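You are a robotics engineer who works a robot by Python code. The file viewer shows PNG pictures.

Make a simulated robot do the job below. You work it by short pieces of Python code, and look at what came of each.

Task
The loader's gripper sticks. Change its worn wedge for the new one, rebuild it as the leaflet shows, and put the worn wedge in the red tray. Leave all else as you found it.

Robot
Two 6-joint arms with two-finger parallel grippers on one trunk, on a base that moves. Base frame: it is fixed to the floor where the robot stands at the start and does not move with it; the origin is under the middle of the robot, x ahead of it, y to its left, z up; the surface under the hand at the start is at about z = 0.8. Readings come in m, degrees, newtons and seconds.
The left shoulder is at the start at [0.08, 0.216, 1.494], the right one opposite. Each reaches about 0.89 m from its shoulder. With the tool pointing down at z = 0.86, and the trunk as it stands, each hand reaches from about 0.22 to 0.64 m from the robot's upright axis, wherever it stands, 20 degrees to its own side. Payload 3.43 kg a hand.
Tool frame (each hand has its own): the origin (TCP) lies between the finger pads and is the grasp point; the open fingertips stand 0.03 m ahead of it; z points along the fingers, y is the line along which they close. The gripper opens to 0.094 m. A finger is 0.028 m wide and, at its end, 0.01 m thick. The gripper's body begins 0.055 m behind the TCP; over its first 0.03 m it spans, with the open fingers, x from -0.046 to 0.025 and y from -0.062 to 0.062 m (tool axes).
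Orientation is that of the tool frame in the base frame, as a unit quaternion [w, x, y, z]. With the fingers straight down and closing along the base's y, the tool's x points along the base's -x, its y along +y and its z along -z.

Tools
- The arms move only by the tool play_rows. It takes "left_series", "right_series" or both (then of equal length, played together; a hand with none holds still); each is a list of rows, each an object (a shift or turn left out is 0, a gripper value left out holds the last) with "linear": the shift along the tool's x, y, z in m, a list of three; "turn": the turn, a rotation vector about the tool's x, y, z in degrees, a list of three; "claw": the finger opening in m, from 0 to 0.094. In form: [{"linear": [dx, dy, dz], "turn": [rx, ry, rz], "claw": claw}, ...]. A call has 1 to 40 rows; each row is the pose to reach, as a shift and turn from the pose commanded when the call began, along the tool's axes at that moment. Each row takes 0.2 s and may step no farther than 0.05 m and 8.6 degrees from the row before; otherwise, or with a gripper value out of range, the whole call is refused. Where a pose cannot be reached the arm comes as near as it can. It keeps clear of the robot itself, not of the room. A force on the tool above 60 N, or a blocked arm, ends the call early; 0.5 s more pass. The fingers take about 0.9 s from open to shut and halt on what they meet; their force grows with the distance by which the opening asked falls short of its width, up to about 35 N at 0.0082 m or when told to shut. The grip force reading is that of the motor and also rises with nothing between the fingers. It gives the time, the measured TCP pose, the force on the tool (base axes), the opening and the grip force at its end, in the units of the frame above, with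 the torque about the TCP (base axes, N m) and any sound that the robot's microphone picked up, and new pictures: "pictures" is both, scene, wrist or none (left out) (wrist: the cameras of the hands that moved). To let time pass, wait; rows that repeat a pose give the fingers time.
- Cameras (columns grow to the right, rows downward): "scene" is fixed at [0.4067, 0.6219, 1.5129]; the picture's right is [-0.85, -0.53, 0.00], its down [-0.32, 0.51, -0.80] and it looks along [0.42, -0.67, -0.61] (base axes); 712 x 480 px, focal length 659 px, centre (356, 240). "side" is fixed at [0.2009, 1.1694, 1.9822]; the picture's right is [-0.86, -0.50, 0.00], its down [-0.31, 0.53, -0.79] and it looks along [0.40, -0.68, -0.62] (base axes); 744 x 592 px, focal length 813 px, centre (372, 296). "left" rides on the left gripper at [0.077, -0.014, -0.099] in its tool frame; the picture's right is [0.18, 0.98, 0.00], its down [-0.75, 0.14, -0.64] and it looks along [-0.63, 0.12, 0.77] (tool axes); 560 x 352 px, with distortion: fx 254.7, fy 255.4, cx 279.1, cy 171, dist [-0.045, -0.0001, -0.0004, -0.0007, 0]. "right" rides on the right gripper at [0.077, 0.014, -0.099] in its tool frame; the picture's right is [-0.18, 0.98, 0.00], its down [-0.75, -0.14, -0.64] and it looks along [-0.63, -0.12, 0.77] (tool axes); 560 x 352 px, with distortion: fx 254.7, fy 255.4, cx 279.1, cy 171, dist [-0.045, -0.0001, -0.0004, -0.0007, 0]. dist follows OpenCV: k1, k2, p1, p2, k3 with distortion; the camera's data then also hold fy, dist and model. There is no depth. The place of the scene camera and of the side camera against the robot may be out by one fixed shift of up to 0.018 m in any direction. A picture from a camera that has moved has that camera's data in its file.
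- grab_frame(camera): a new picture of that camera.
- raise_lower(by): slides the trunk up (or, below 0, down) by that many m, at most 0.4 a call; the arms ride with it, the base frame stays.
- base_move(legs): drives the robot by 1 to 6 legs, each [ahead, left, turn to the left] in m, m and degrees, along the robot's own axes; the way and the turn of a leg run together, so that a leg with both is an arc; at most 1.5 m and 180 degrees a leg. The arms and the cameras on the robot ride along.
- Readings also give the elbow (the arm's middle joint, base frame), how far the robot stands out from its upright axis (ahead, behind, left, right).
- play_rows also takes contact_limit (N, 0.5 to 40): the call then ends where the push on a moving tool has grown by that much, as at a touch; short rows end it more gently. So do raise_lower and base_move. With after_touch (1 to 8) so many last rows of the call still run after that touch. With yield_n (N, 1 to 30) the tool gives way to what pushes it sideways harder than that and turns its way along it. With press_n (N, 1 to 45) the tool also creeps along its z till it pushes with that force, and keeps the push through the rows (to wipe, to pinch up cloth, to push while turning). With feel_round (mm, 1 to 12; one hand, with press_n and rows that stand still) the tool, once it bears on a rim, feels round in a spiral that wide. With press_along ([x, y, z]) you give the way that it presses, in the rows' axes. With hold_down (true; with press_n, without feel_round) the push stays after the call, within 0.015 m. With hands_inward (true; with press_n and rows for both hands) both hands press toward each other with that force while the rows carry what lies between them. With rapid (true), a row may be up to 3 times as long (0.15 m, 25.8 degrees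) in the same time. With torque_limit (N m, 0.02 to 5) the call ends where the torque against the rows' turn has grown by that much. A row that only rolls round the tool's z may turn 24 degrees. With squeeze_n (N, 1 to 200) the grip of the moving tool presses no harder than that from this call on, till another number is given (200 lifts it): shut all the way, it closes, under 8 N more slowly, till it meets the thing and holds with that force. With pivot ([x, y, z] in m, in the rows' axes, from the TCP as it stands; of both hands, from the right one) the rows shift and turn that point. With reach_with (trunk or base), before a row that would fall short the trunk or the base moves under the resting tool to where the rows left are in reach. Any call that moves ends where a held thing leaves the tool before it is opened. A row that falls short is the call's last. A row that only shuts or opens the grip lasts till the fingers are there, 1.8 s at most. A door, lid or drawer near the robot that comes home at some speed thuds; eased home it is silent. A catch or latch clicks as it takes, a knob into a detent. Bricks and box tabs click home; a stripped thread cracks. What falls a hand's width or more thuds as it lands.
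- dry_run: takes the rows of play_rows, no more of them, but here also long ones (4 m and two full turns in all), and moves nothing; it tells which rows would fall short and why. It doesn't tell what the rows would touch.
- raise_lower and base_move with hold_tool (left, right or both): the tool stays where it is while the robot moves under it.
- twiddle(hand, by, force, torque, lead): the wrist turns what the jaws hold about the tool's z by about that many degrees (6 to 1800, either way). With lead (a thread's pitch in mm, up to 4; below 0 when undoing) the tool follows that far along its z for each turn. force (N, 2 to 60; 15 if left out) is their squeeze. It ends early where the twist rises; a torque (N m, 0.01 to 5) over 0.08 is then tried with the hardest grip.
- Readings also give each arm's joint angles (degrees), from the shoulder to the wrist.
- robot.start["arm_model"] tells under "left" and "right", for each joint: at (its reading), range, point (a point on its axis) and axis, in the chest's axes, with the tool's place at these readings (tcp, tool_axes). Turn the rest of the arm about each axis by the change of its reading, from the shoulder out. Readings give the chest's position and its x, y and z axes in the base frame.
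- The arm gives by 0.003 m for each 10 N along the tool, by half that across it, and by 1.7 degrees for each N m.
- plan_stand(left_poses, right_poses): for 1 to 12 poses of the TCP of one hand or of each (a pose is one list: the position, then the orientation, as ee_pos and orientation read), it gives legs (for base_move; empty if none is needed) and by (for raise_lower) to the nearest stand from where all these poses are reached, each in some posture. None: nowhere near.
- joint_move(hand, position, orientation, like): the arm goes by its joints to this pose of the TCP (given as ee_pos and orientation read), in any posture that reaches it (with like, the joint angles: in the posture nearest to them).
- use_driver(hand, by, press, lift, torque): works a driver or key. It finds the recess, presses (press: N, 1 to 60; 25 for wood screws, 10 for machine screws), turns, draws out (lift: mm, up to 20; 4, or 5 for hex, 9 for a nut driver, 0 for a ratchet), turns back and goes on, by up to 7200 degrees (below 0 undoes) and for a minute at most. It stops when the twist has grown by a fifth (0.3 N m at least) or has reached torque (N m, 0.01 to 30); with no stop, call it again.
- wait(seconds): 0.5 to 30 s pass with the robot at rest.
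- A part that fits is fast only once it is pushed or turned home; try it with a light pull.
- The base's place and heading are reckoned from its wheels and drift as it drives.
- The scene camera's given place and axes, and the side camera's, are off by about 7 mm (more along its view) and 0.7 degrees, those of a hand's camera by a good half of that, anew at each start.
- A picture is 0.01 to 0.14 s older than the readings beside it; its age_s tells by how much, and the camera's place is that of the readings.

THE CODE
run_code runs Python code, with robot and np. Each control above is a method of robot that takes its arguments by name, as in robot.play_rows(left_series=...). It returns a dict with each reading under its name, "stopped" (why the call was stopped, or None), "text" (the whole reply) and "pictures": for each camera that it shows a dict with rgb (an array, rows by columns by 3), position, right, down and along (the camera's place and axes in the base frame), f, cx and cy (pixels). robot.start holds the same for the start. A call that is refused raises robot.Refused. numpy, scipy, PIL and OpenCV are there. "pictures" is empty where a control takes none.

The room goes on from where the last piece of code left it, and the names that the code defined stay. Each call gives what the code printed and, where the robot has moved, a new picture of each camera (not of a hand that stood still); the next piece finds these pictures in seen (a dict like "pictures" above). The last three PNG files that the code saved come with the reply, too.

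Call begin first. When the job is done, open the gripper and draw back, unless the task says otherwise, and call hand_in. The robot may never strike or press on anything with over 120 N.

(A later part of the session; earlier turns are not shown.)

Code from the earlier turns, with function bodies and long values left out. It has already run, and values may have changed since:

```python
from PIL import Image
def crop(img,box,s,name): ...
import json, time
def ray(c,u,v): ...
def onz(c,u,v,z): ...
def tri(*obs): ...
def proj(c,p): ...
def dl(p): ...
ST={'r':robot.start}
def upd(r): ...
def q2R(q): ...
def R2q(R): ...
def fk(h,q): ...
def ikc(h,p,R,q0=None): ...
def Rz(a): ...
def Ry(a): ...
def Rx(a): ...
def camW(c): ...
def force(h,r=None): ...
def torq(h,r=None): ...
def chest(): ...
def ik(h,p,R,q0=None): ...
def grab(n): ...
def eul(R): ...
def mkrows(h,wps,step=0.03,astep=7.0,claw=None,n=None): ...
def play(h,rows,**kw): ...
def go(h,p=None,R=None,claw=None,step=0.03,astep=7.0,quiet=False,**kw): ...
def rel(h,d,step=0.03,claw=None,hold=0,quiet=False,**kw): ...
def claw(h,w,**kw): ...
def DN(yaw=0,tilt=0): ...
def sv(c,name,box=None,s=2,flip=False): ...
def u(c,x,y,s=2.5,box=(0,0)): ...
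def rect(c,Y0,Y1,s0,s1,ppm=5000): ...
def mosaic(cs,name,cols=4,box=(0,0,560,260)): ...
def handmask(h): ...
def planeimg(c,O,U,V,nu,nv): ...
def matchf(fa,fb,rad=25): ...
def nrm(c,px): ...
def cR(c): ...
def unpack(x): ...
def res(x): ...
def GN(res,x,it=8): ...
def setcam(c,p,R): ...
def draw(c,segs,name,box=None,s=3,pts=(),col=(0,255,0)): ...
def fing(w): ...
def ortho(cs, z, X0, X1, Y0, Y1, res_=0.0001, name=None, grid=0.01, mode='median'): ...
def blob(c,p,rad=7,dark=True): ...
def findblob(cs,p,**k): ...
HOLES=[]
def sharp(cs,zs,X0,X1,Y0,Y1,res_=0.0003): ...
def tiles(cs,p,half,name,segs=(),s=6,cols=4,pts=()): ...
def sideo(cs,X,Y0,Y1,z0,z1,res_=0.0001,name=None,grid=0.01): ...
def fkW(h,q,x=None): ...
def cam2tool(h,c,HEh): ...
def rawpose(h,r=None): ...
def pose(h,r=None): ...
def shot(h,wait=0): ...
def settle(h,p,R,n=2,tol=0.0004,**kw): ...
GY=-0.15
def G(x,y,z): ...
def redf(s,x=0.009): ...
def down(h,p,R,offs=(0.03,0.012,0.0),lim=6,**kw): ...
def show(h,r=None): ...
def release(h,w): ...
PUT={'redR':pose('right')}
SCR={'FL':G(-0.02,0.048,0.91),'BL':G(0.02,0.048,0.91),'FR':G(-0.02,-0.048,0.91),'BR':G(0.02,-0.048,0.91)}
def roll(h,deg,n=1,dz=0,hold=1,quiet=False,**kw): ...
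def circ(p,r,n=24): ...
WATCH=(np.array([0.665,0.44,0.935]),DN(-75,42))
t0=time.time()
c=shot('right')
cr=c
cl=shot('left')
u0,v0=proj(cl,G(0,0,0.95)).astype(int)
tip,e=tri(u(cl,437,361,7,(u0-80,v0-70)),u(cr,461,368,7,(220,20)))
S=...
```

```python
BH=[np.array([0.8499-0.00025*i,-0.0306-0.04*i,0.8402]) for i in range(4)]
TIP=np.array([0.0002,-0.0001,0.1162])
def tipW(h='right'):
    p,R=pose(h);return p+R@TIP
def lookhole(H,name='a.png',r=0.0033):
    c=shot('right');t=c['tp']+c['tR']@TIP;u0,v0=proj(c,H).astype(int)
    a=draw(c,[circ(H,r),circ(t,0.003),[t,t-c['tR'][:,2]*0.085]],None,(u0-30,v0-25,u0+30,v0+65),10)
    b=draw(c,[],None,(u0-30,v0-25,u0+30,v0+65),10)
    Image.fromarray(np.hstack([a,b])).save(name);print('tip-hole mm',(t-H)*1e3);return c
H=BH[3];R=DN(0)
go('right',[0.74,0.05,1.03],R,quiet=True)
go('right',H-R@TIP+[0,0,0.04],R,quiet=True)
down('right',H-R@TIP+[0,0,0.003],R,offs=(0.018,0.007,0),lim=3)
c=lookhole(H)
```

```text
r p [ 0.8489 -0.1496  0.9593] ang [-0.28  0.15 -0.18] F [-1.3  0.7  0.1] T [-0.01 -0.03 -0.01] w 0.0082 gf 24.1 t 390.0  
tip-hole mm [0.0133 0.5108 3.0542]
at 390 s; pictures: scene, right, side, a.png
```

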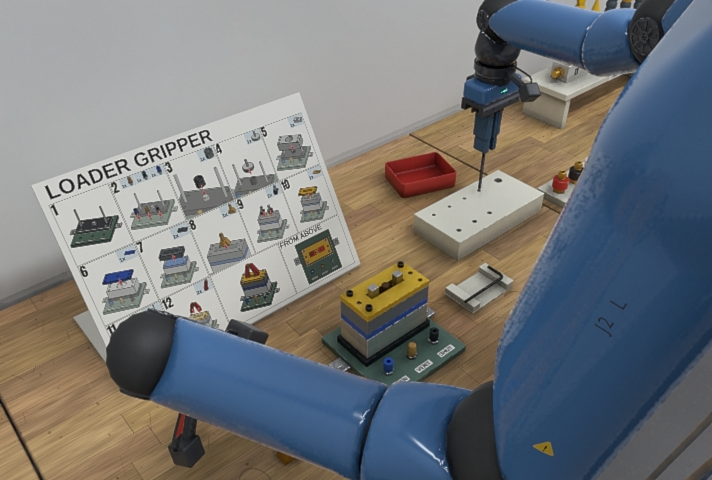

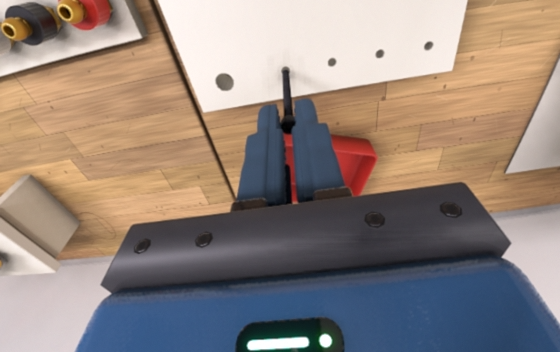

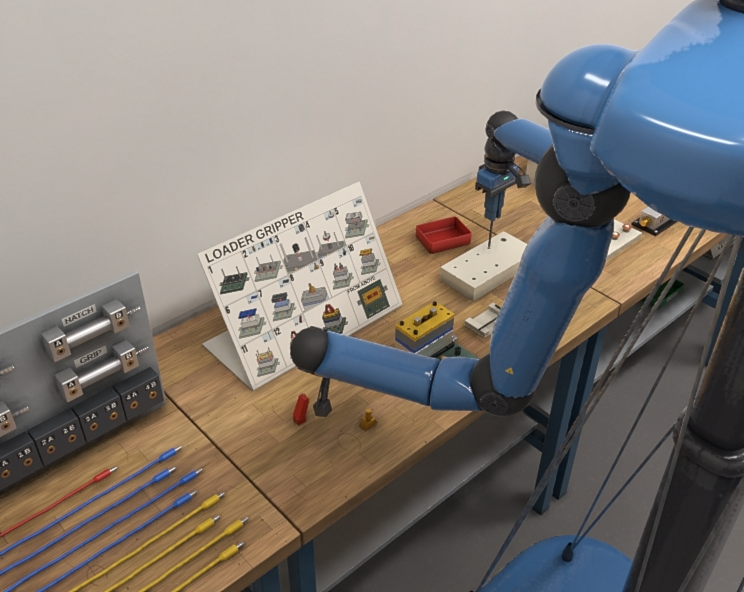

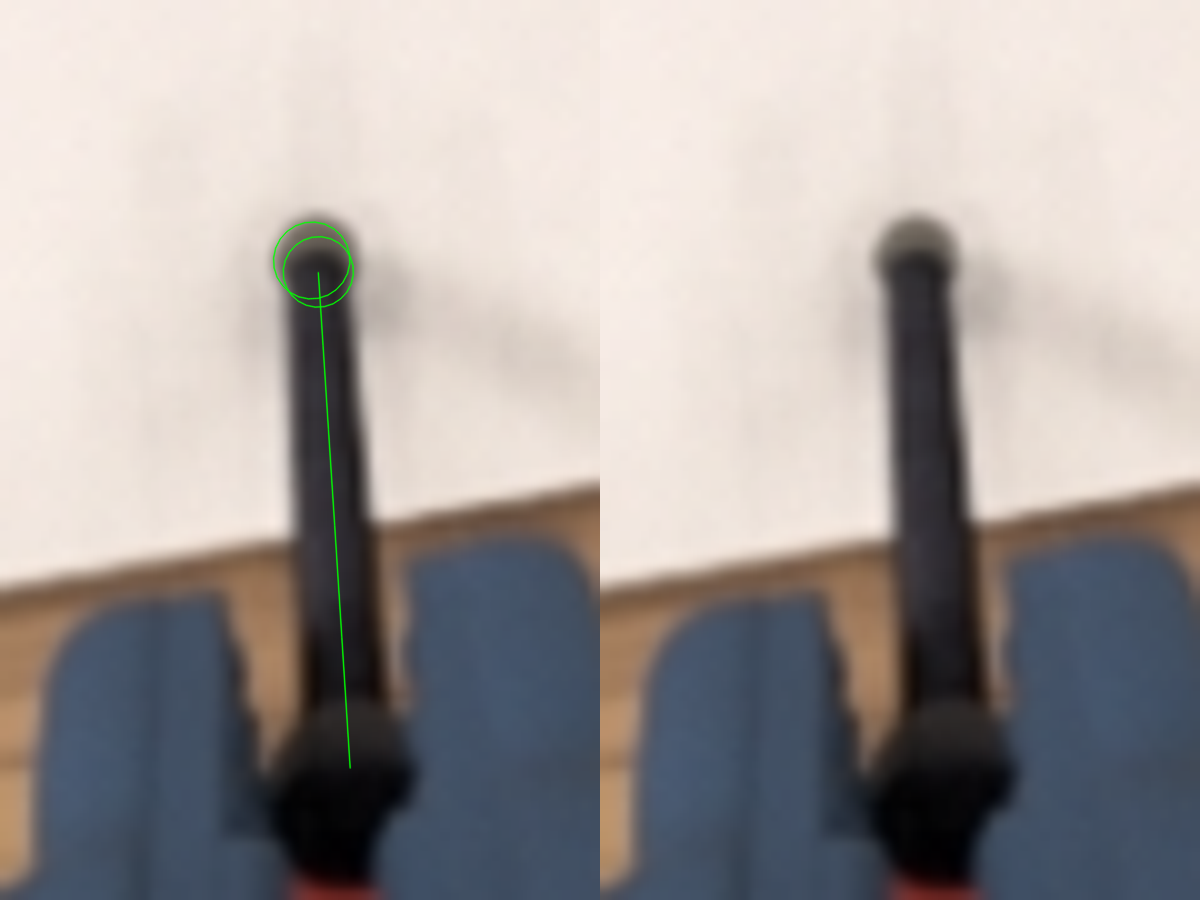

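```python
r=rel('right',[-0.0006,0,-0.008],step=0.001,contact_limit=2.5)
if not r['stopped']:
    r=rel('right',[0,0,-0.036],step=0.002,contact_limit=2.5)
print(tipW())
c=lookhole(H)
```

```text
r p [ 0.849  -0.1494  0.951 ] ang [-0.28  0.16 -0.22] F [-0.3 -0.5 -1.2] T [-0.    0.01 -0.01] w 0.0082 gf 24.4 t 392.2  
r p [ 0.8504 -0.1502  0.9198] ang [-0.26  0.23 -0.23] F [ 0.5 -0.6  1.4] T [ 0.01 -0.02 -0.02] w 0.0082 gf 24.6 t 396.5 TOUCH in row 18  
[ 0.8506 -0.1507  0.8036]
tip-hole mm [  1.2424  -0.0864 -36.7755]
at 396 s; pictures: scene, right, side, a.png
```

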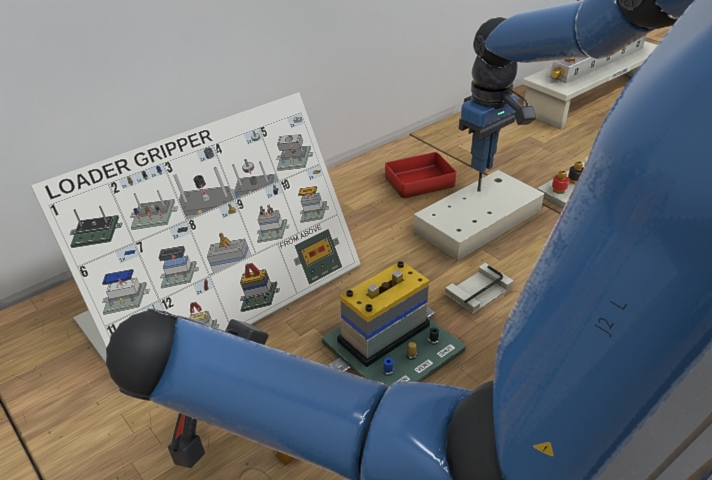

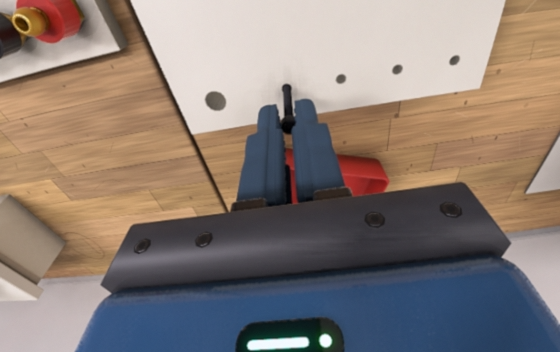

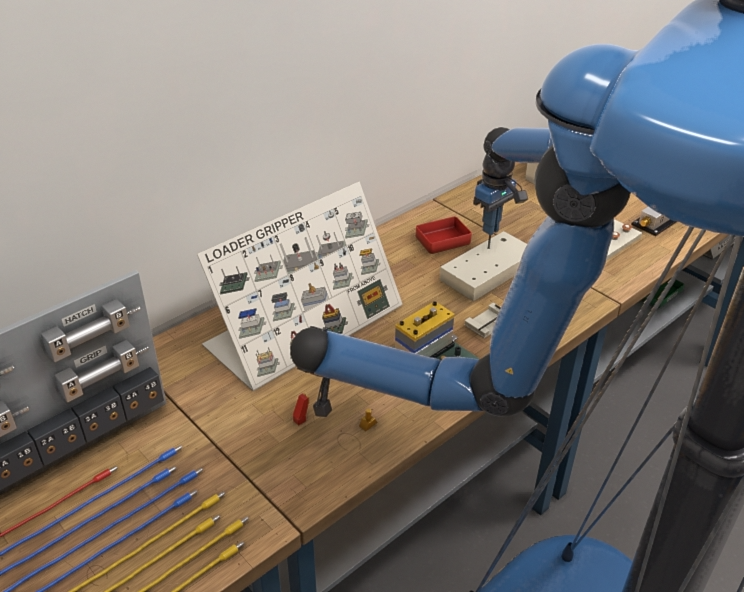

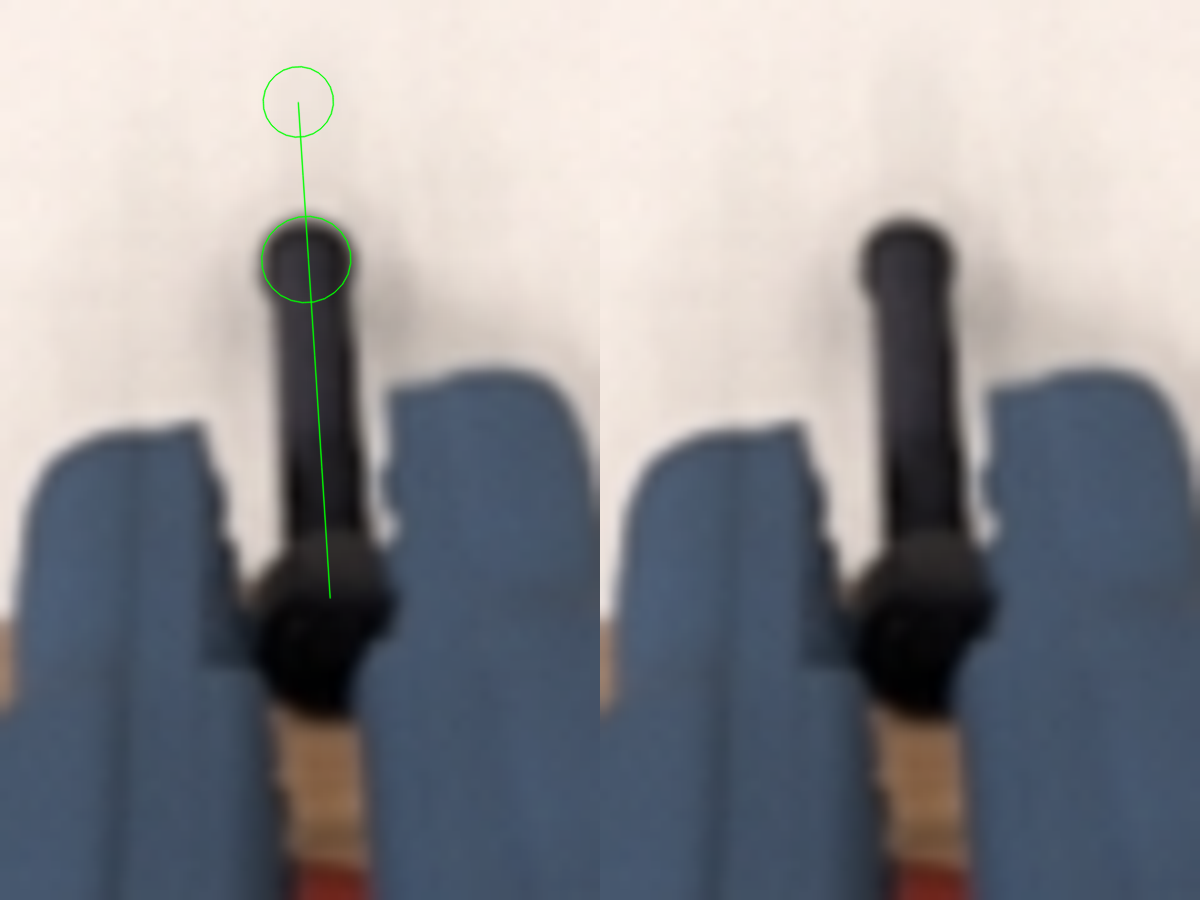

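```python
PUT['s3']=pose('right')
release('right',0.02)
rel('right',[0,0,0.03],step=0.01)
go('right',[0.76,0.0,1.0],DN(0),quiet=True)
def unscrew(k,z0=0.9355):
    S=SCR[k];p=np.array([S[0],S[1],z0])
    go('right',p+[0,0,0.04],DN(0),claw=0.018,quiet=True)
    r=down('right',p+[0.0003,0,0],DN(0),offs=(0.02,0.008,0))
    if r['stopped']: return False
    tot=0
    for i in range(3):
        r=upd(robot.twiddle(hand='right',by=-1800,force=25,lead=-0.8));show('right')
        tot+=abs(r['fingers rolled'])
        if r['stopped']: break
        pp,RR=pose('right');zt=z0+tot/360*0.0008-0.0003
        go('right',[p[0],p[1],zt],DN(eul(RR)[0]),contact_limit=5)
    return bool(r['stopped'] and 'come off' in r['stopped'])
def drawout(k):
    S=SCR[k];pp,RR=pose('right');y=eul(RR)[0]
    go('right',[S[0],S[1],0.955],DN(y),contact_limit=6,quiet=True)
    j7=ST['r']['right_joint angles'];d=-(j7[6]+j7[0]);roll('right',d,n=int(abs(d)/20)+1,hold=0)
    for z in (0.975,1.0,1.02,1.045):
        r=go('right',[S[0],S[1],z],DN(0),contact_limit=6,quiet=z<1.04)
        if r['stopped']: return False
    return True
ok=unscrew('BR');print(ok)
```

```text
r p [ 0.849  -0.1495  0.9195] ang [-0.26  0.09 -0.16] F [ 0.9 -0.1  0.5] T [ 0.03 -0.    0.  ] w 0.0204 gf 0.1 t 397.2  
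r p [ 0.8499 -0.1497  0.9495] ang [-0.28  0.16 -0.18] F [-1.1  0.4  1.3] T [ 0.02  0.07 -0.01] w 0.0204 gf 0.1 t 398.2  
r p [0.7313 0.1679 0.936 ] ang [0.09 0.   0.2 ] F [ 0.2 -0.6 -0.3] T [-0.01 -0.01  0.  ] w 0.0184 gf 0.0 t 404.7  
r p [0.7307 0.1675 0.9395] ang [170.08  -0.79   0.07] F [0.  0.3 0.3] T [-0.02 -0.02  0.  ] w 0.0147 gf 0.1 t 475.9  ['fingers rolled: -1070.0', 'strokes: 7']
r p [0.7308 0.1666 0.9376] ang [170.18  -0.2    0.09] F [ 0.8 -0.5 -0.7] T [-0.01 -0.03  0.01] w 0.0147 gf 0.1 t 476.5  
r p [0.7316 0.167  0.944 ] ang [170.72  -0.49   0.23] F [-0.7  0.2  0. ] T [0.01 0.   0.02] w 0.0084 gf 25.3 t 516.9 it has come off its thread and is still held ['fingers rolled: -540.0', 'strokes: 4', 'stopped: it has come off its thread and is still held']
True
at 517 s; pictures: scene, right, side
```

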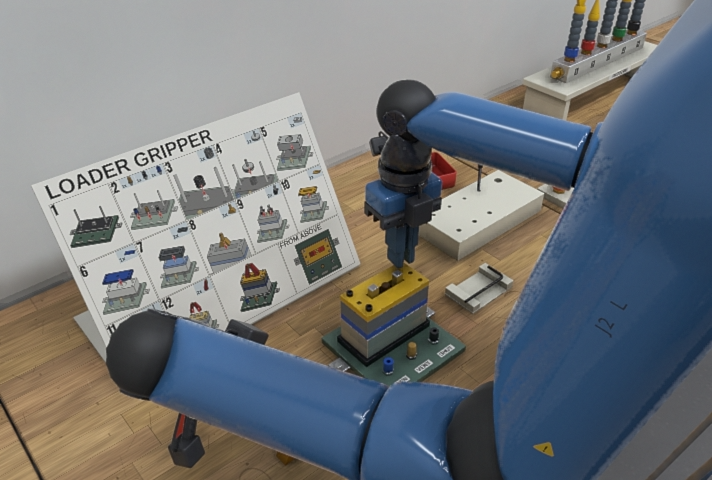

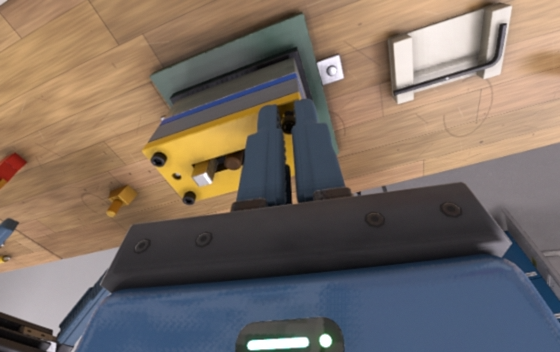

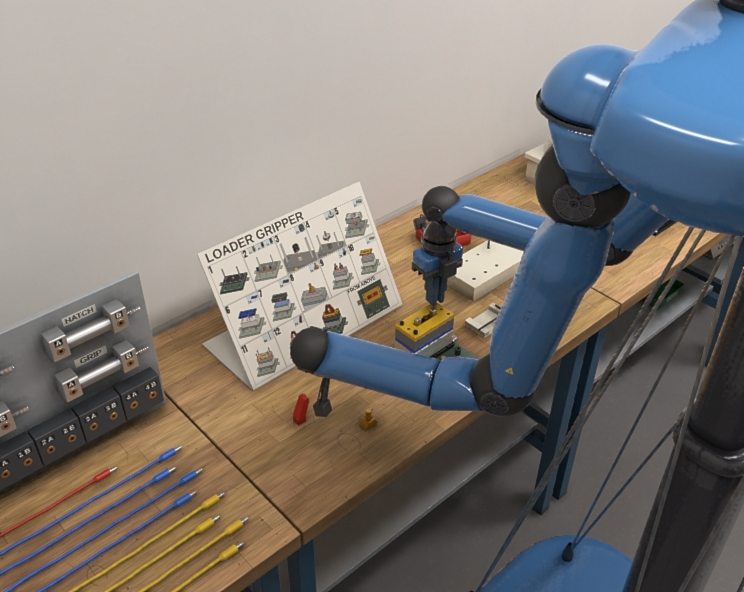

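```python
def tohole(H):
    R=DN(0)
    go('right',[0.76,0.07,1.04],R,quiet=True)
    go('right',H-R@TIP+[0,0,0.04],R,quiet=True)
    down('right',H-R@TIP+[-0.0004,0,0.003],R,offs=(0.018,0.007,0),lim=3)
    return lookhole(H)
def sink():
    r=rel('right',[0,0,-0.008],step=0.001,contact_limit=2.5)
    if not r['stopped']:
        r=rel('right',[0,0,-0.036],step=0.002,contact_limit=2.5)
    print(tipW());return tipW()[2]<0.808
if drawout('BR'): c=tohole(BH[2])
```

```text
r p [0.7307 0.1675 0.9549] ang [-0.03  0.09 -0.14] F [ 0.2 -0.6 -0.7] T [ 0.   -0.01 -0.02] w 0.0084 gf 25.2 t 520.0  
r p [0.731  0.1665 1.0447] ang [-0.02  0.12  0.02] F [ 0.2  0.9 -0.8] T [-0.01 -0.03 -0.01] w 0.0084 gf 25.2 t 525.1  
r p [ 0.8492 -0.1105  0.9587] ang [-0.02 -0.04  0.08] F [-0.4 -0.  -0.7] T [-0.    0.01  0.02] w 0.0084 gf 24.9 t 531.1  
tip-hole mm [-0.5888  0.0141  2.4506]
at 531 s; pictures: scene, right, side, a.png
```

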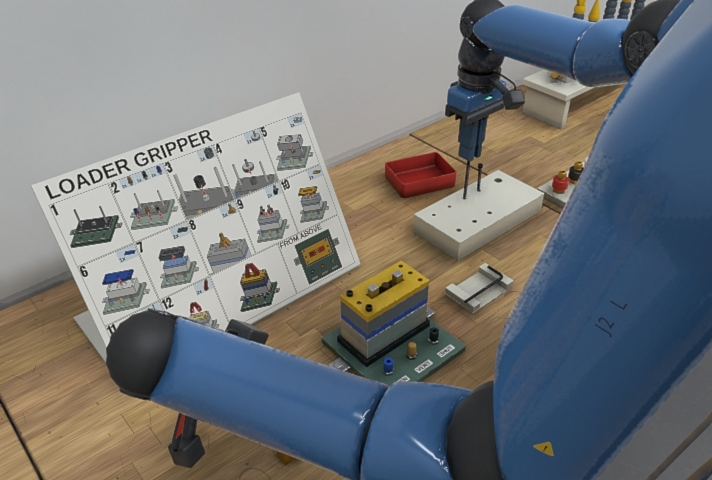

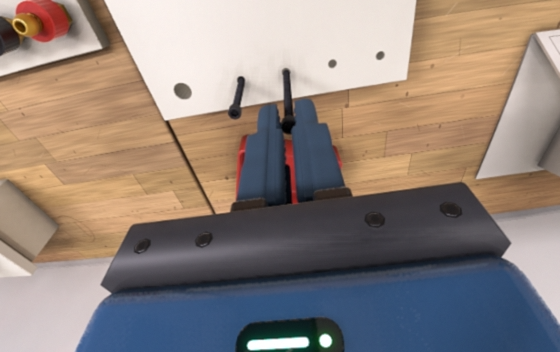

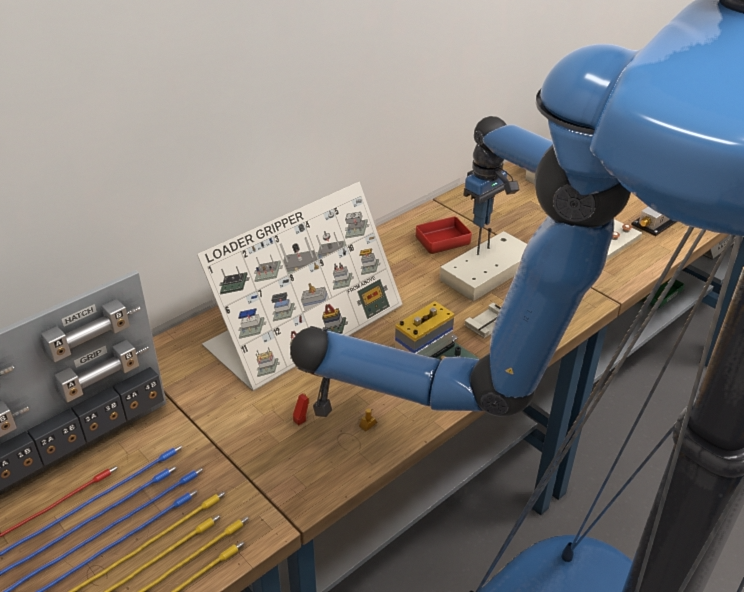

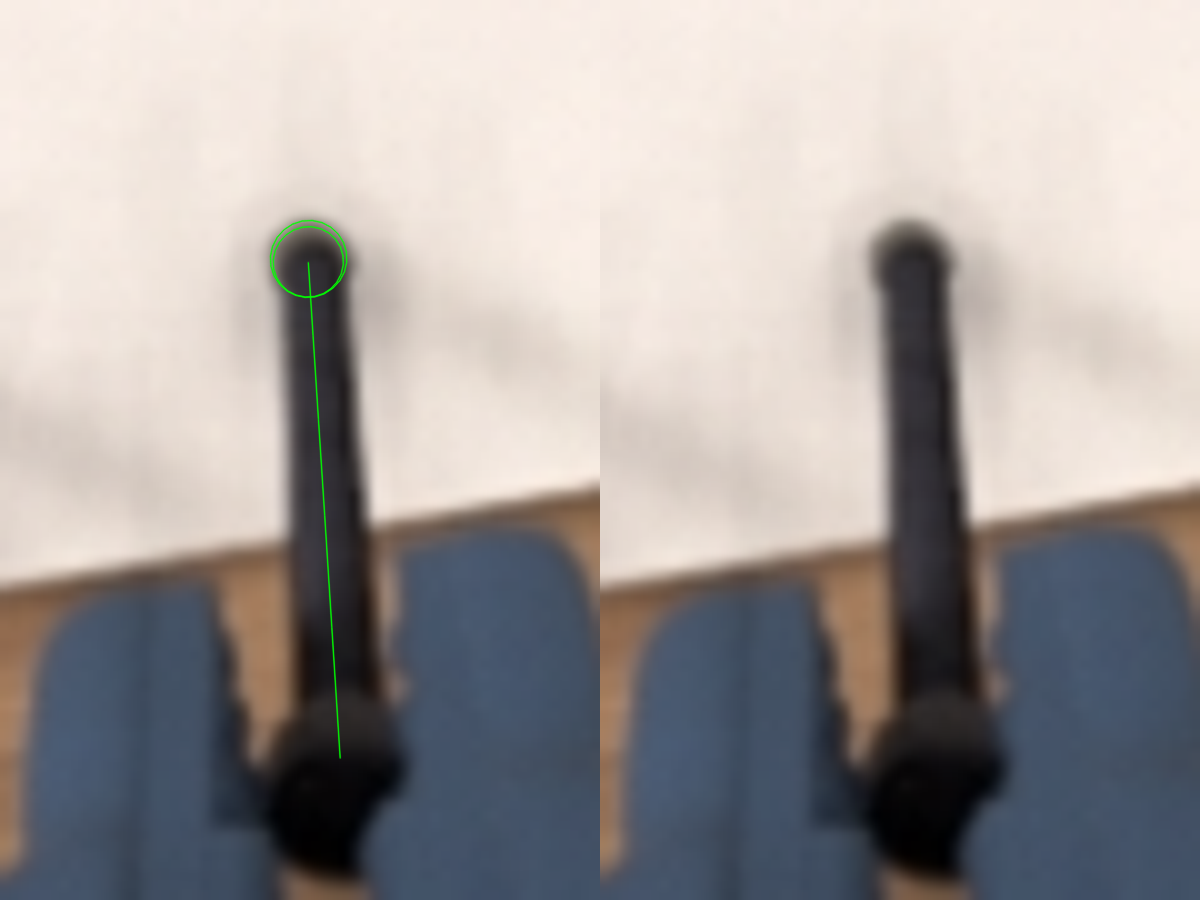

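```python
if sink():
    PUT['s2']=pose('right');release('right',0.02);rel('right',[0,0,0.03],step=0.01,quiet=True)
    go('right',[0.76,0.0,1.0],DN(0),quiet=True)
    go('left',WATCH[0]+[-0.005,0.025,0.005],WATCH[1])
    if unscrew('BL') and drawout('BL'): c=tohole(BH[1])
```

```text
r p [ 0.8484 -0.1099  0.9509] ang [-0.02 -0.04  0.08] F [-0.4  0.4  0.5] T [-0.05  0.02  0.04] w 0.0084 gf 24.7 t 532.9  
r p [ 0.8495 -0.1101  0.9196] ang [-0.03 -0.11  0.09] F [ 0.3 -0.5  0.6] T [-0.04 -0.   -0.01] w 0.0084 gf 25.2 t 537.0 TOUCH in row 18  
[ 0.8491 -0.11    0.8034]
r p [ 0.8489 -0.1101  0.9197] ang [ 0.04 -0.15  0.08] F [ 0.4  0.5 -0.2] T [-0.01 -0.    0.04] w 0.0206 gf 0.0 t 538.0  
l p [0.6587 0.4651 0.94  ] ang [-75.05   9.82 -40.17] F [-0.1  0.7  0. ] T [ 0.03 -0.01 -0.02] w 0.0939 gf 0.0 t 541.3  
r p [0.7317 0.263  0.9359] ang [-0.01 -0.03 -0.03] F [ 0.4  0.4 -0.5] T [0.04 0.01 0.03] w 0.0182 gf 0.0 t 546.6  
r p [0.7321 0.2625 0.9391] ang [-178.89    0.09   -0.06] F [-0.8  0.2  0.3] T [-0.03 -0.01 -0.01] w 0.0157 gf 0.1 t 619.2  ['fingers rolled: -1080.0', 'strokes: 7']
r p [0.7317 0.2634 0.9389] ang [-178.89    0.15   -0.03] F [-0.4 -0.1 -0.8] T [-0.03 -0.01 -0.01] w 0.0157 gf 0.0 t 619.7  
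r p [0.7329 0.2628 0.9441] ang [-178.63   -0.95    0.19] F [-0.1 -0.   0.3] T [-0.04  0.03 -0.03] w 0.0084 gf 24.4 t 660.1 it has come off its thread and is still held ['fingers rolled: -540.0', 'strokes: 4', 'stopped: it has come off its thread and is still held']
r p [0.731  0.2631 0.9543] ang [ 0.06  0.08 -0.25] F [ 0.4  0.5 -1.2] T [-0.01  0.02  0.02] w 0.0084 gf 24.0 t 663.4  
r p [0.7324 0.2637 1.0454] ang [0.09 0.02 0.  ] F [-0.5  0.5 -0.7] T [-0.03  0.02  0.02] w 0.0084 gf 24.4 t 668.5  
r p [ 0.8495 -0.0713  0.9594] ang [-0.36  0.08  0.48] F [ 0.2  0.4 -0.1] T [ 0.04 -0.01  0.03] w 0.0084 gf 24.2 t 675.0  
tip-hole mm [-0.0487  0.1985  2.9197]
at 675 s; pictures: scene, right, left, side, a.png
```

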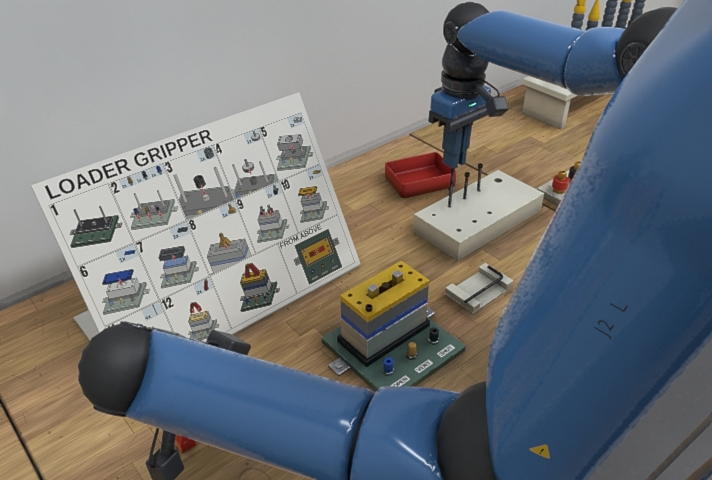

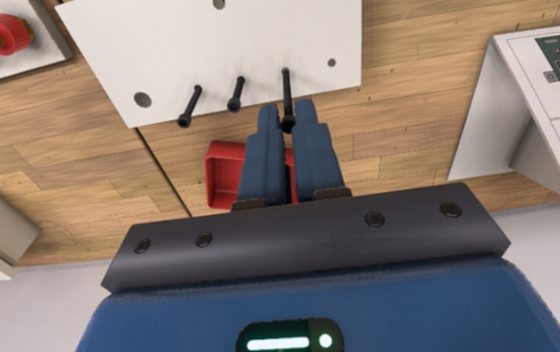

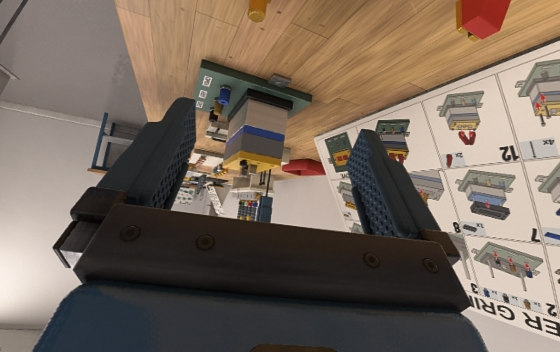

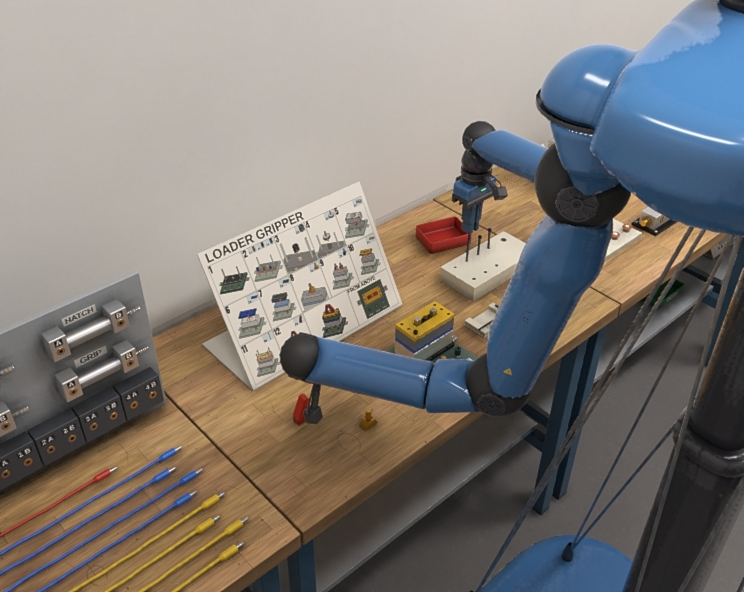

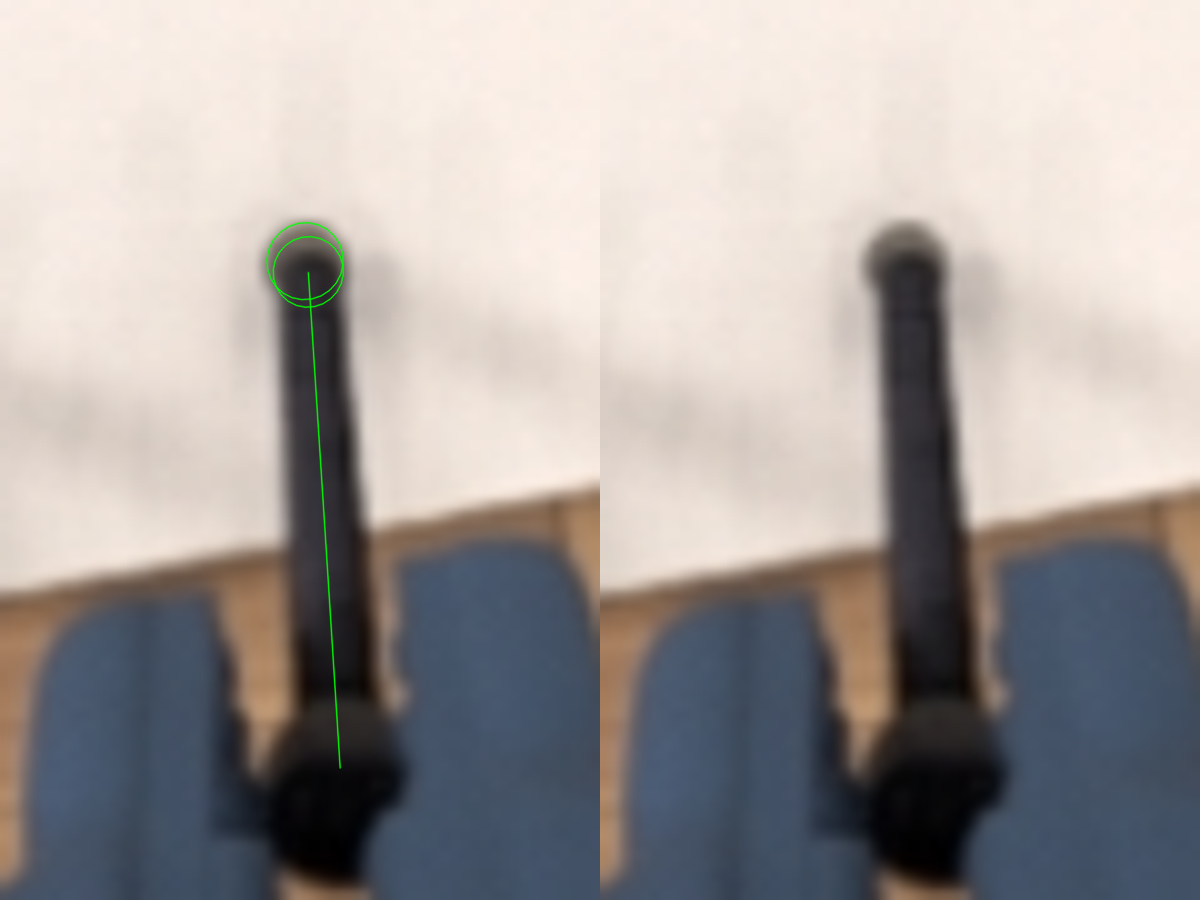

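```python
rel('right',[-0.0005,0,0],quiet=True)
if sink():
    PUT['s1']=pose('right');release('right',0.02);rel('right',[0,0,0.03],step=0.01,quiet=True)
    go('right',[0.76,0.02,1.0],DN(0),quiet=True)
    if unscrew('FL',0.9368) and drawout('FL'): c=tohole(BH[0])
```

```text
r p [ 0.8497 -0.0704  0.952 ] ang [-0.37  0.14  0.47] F [-0.3 -0.2  0.4] T [-0.    0.01  0.01] w 0.0084 gf 24.1 t 677.4  
r p [ 0.8494 -0.0701  0.9196] ang [-0.37  0.02  0.53] F [-0.6 -0.2  1.1] T [-0.03 -0.03 -0.01] w 0.0084 gf 23.7 t 681.5 TOUCH in row 18  
[ 0.8492 -0.0691  0.8035]
r p [ 0.8482 -0.0704  0.92  ] ang [-0.43  0.09  0.53] F [-0.1  0.6 -0.4] T [-0.01 -0.03 -0.02] w 0.0204 gf 0.0 t 682.5  
r p [0.6919 0.2625 0.9364] ang [ 0.03 -0.21  0.17] F [-0.9  0.9  0.7] T [ 0.01 -0.01 -0.01] w 0.0183 gf 0.1 t 690.4  
r p [0.6926 0.2627 0.9439] ang [-179.96   -1.07   -0.2 ] F [-0.1  0.1 -0.1] T [-0.01  0.01 -0.01] w 0.0085 gf 25.2 t 747.7 it has come off its thread and is still held ['fingers rolled: -900.0', 'strokes: 6', 'stopped: it has come off its thread and is still held']
r p [0.691  0.2637 0.9546] ang [-0.03 -0.25 -0.01] F [ 0.2  0.3 -0.7] T [ 0.03 -0.    0.04] w 0.0085 gf 25.1 t 751.2  
r p [0.6917 0.2636 1.0462] ang [ 0.04  0.08 -0.33] F [-0.  -0.5 -0.6] T [ 0.01  0.01 -0.05] w 0.0085 gf 24.8 t 756.2  
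r p [ 0.8499 -0.0317  0.9595] ang [-0.01 -0.11 -0.02] F [-0.1  0.4  0.5] T [0.02 0.02 0.01] w 0.0085 gf 25.3 t 762.5  
tip-hole mm [-0.5895 -1.507   3.0336]
at 763 s; pictures: scene, right, side, a.png
```

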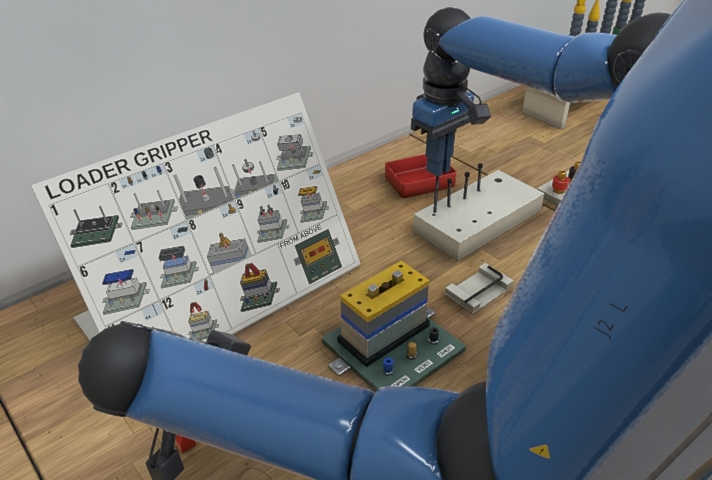

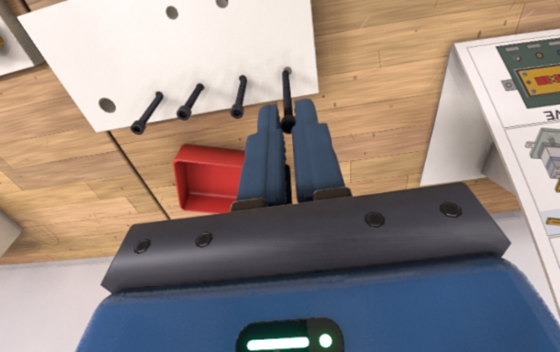

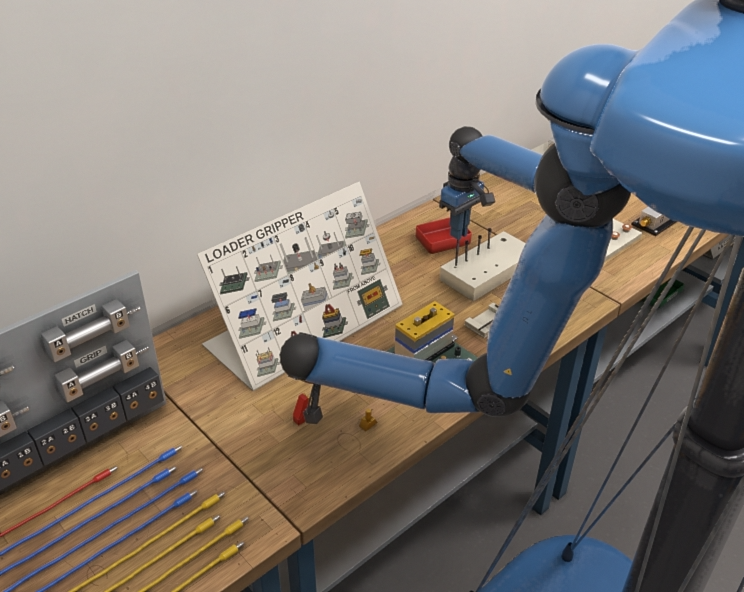

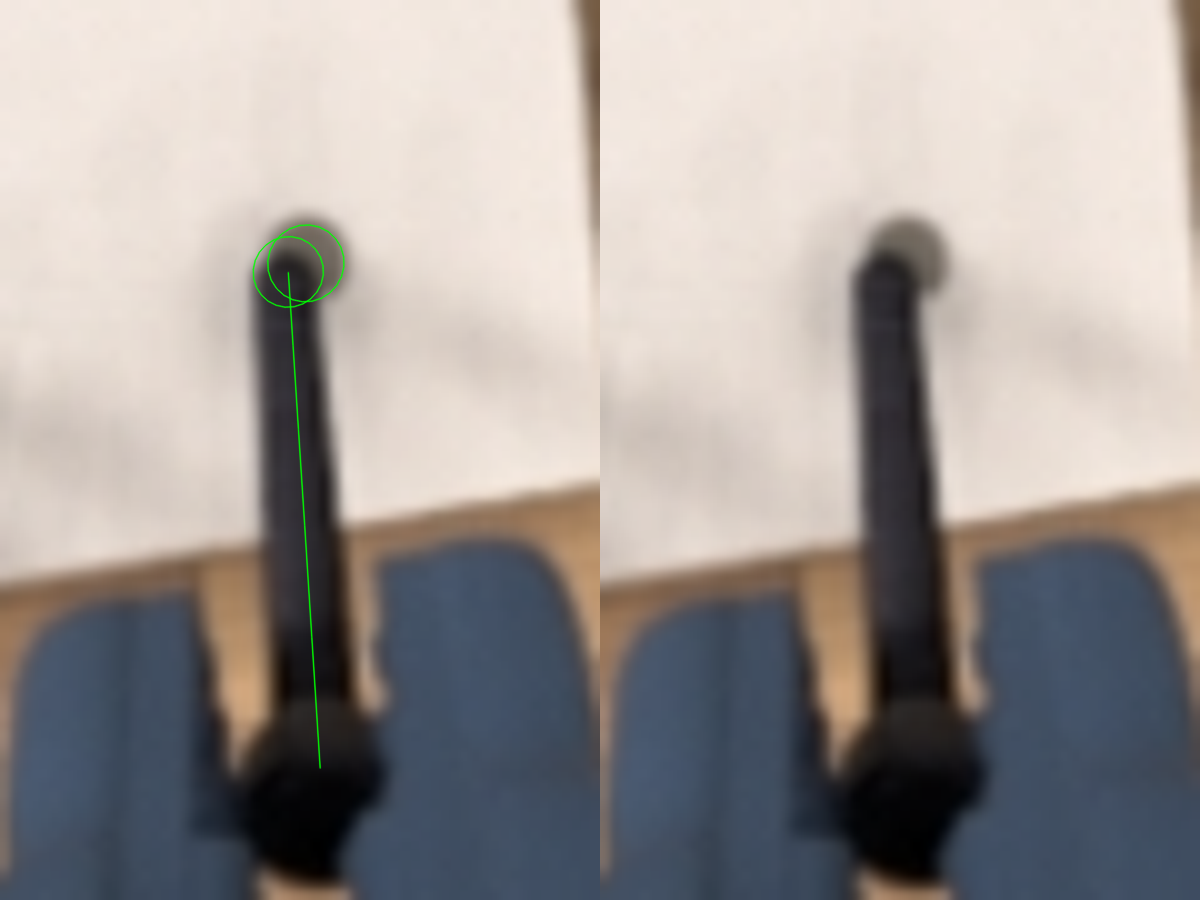

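```python
rel('right',[-0.0006,0.002,0],hold=1)
c=lookhole(BH[0])
if sink():
    PUT['s0']=pose('right');release('right',0.02);rel('right',[0,0,0.03],step=0.01,quiet=True)
    go('right',[0.72,-0.02,1.0],DN(0),claw=0.06)
```

```text
r p [ 0.8499 -0.0298  0.96  ] ang [-0.01 -0.04 -0.03] F [0.5 0.3 0.1] T [-0.02 -0.03 -0.02] w 0.0085 gf 24.8 t 763.1  
tip-hole mm [-0.4882  0.5098  3.3477]
r p [ 0.8494 -0.03    0.9517] ang [-0.01 -0.11 -0.02] F [ 0.8  0.2 -0.1] T [ 0.02 -0.03 -0.02] w 0.0085 gf 24.6 t 765.2  
r p [ 0.8506 -0.0289  0.9198] ang [-0.01 -0.11 -0.02] F [-0.4 -1.3  0.7] T [-0.02  0.    0.  ] w 0.0085 gf 24.3 t 769.4 TOUCH in row 18  
[ 0.8502 -0.029   0.8036]
r p [ 0.8499 -0.0295  0.9193] ang [0.09 0.19 0.36] F [ 0.1 -0.3  0. ] T [0.02 0.03 0.  ] w 0.0205 gf 0.0 t 770.2  
r p [ 0.7196 -0.0191  1.0012] ang [ 0.09 -0.04 -0.02] F [ 0.3 -1.   0.1] T [-0.    0.01  0.  ] w 0.0607 gf 0.0 t 772.7
at 773 s; pictures: scene, right, side, a.png
```

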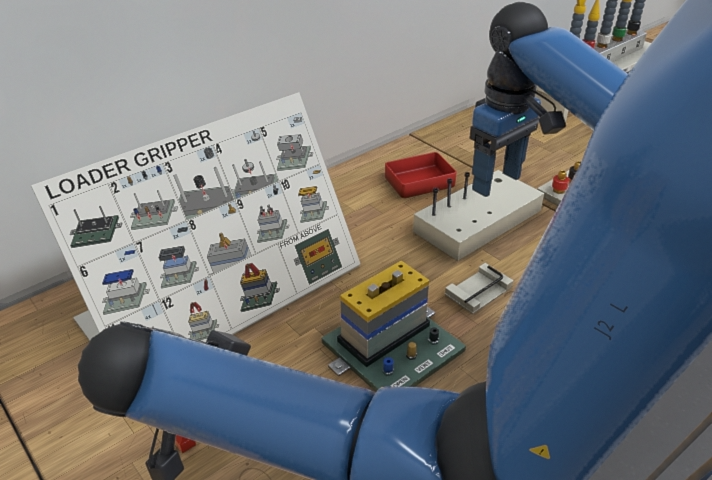

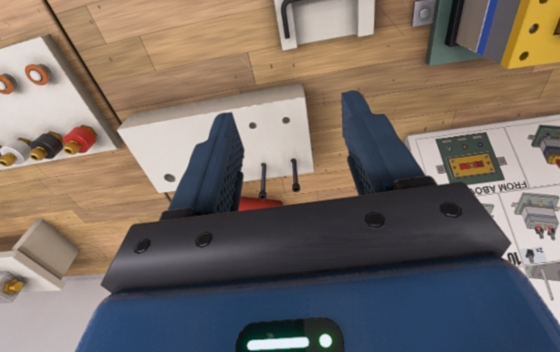

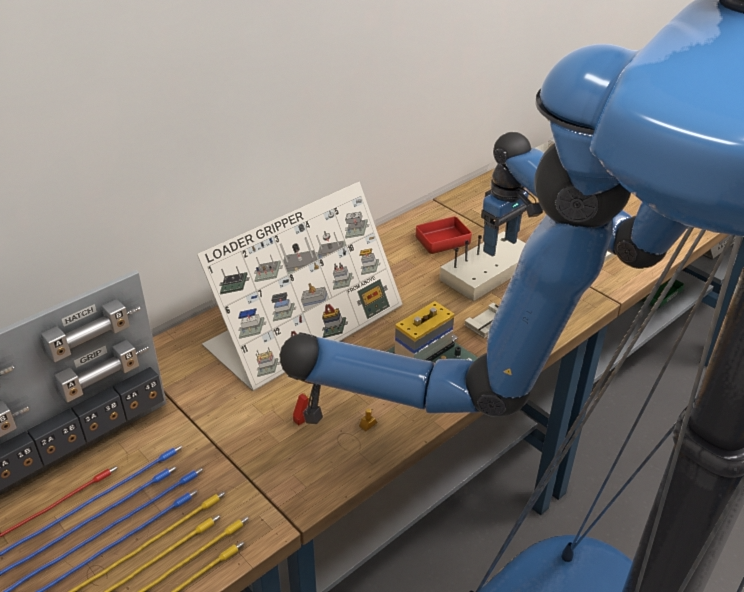

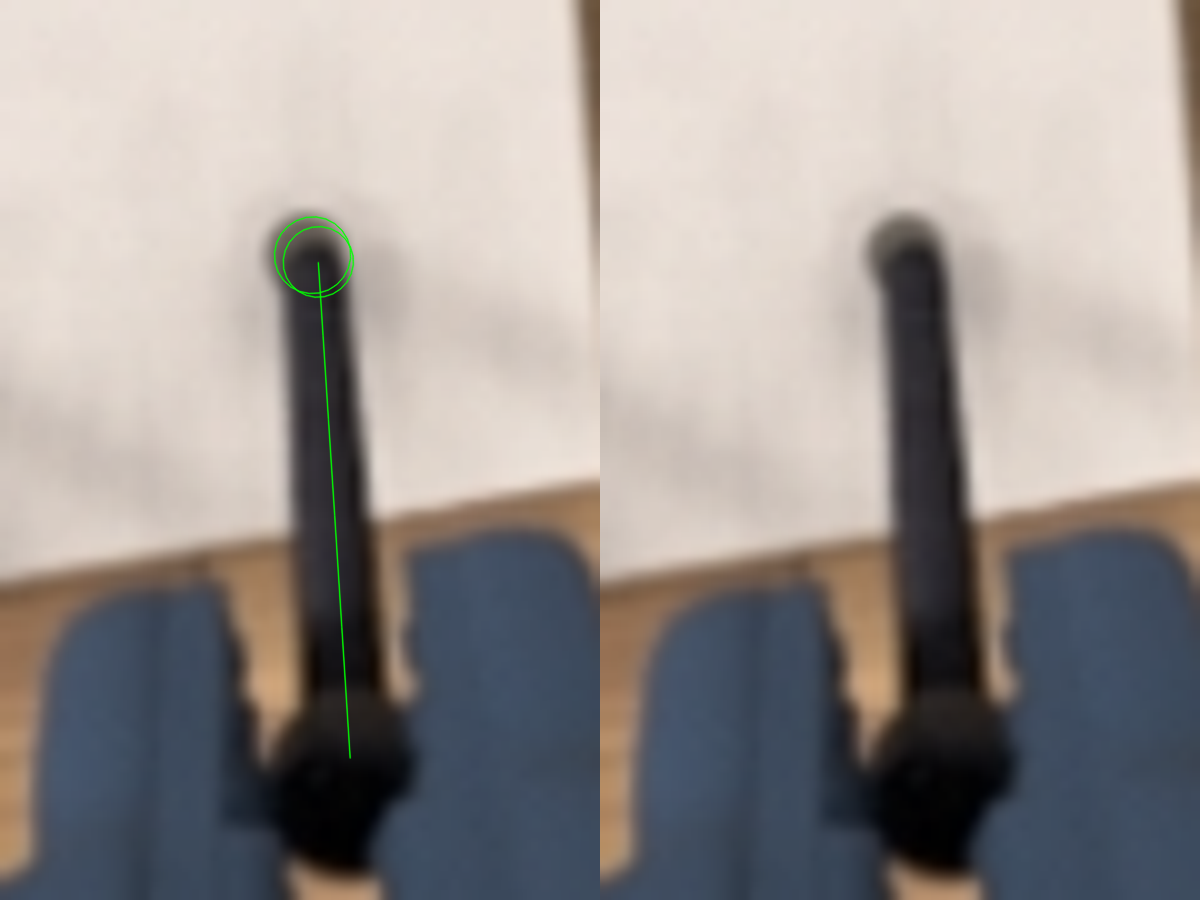

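```python
go('left',[0.69,0.40,0.99],DN(-85,10),claw=0.08,quiet=True)
go('left',G(0,0,0.975),DN(-90+GY),quiet=True)
V2=[shot('left',0.5)]
down('left',G(0.0005,0,0.9282),DN(-90+GY),offs=(0.025,0.01,0))
c=shot('left')
def rectW(x,y,z,cx=0,cy=0): return [G(cx+a*x,cy+b*y,z) for a,b in ((1,1),(1,-1),(-1,-1),(-1,1),(1,1))]
draw(c,[rectW(0.03,0.058,0.904),rectW(0.03,0.058,0.896)],'a.png',(150,0,420,220),5);
```

```text
l p [0.713  0.2147 0.9284] ang [-90.22   0.3    0.07] F [-0.7 -0.3 -0.7] T [ 0.01 -0.01  0.  ] w 0.08 gf 0.1 t 779.9
at 780 s; pictures: scene, left, side, a.png
```

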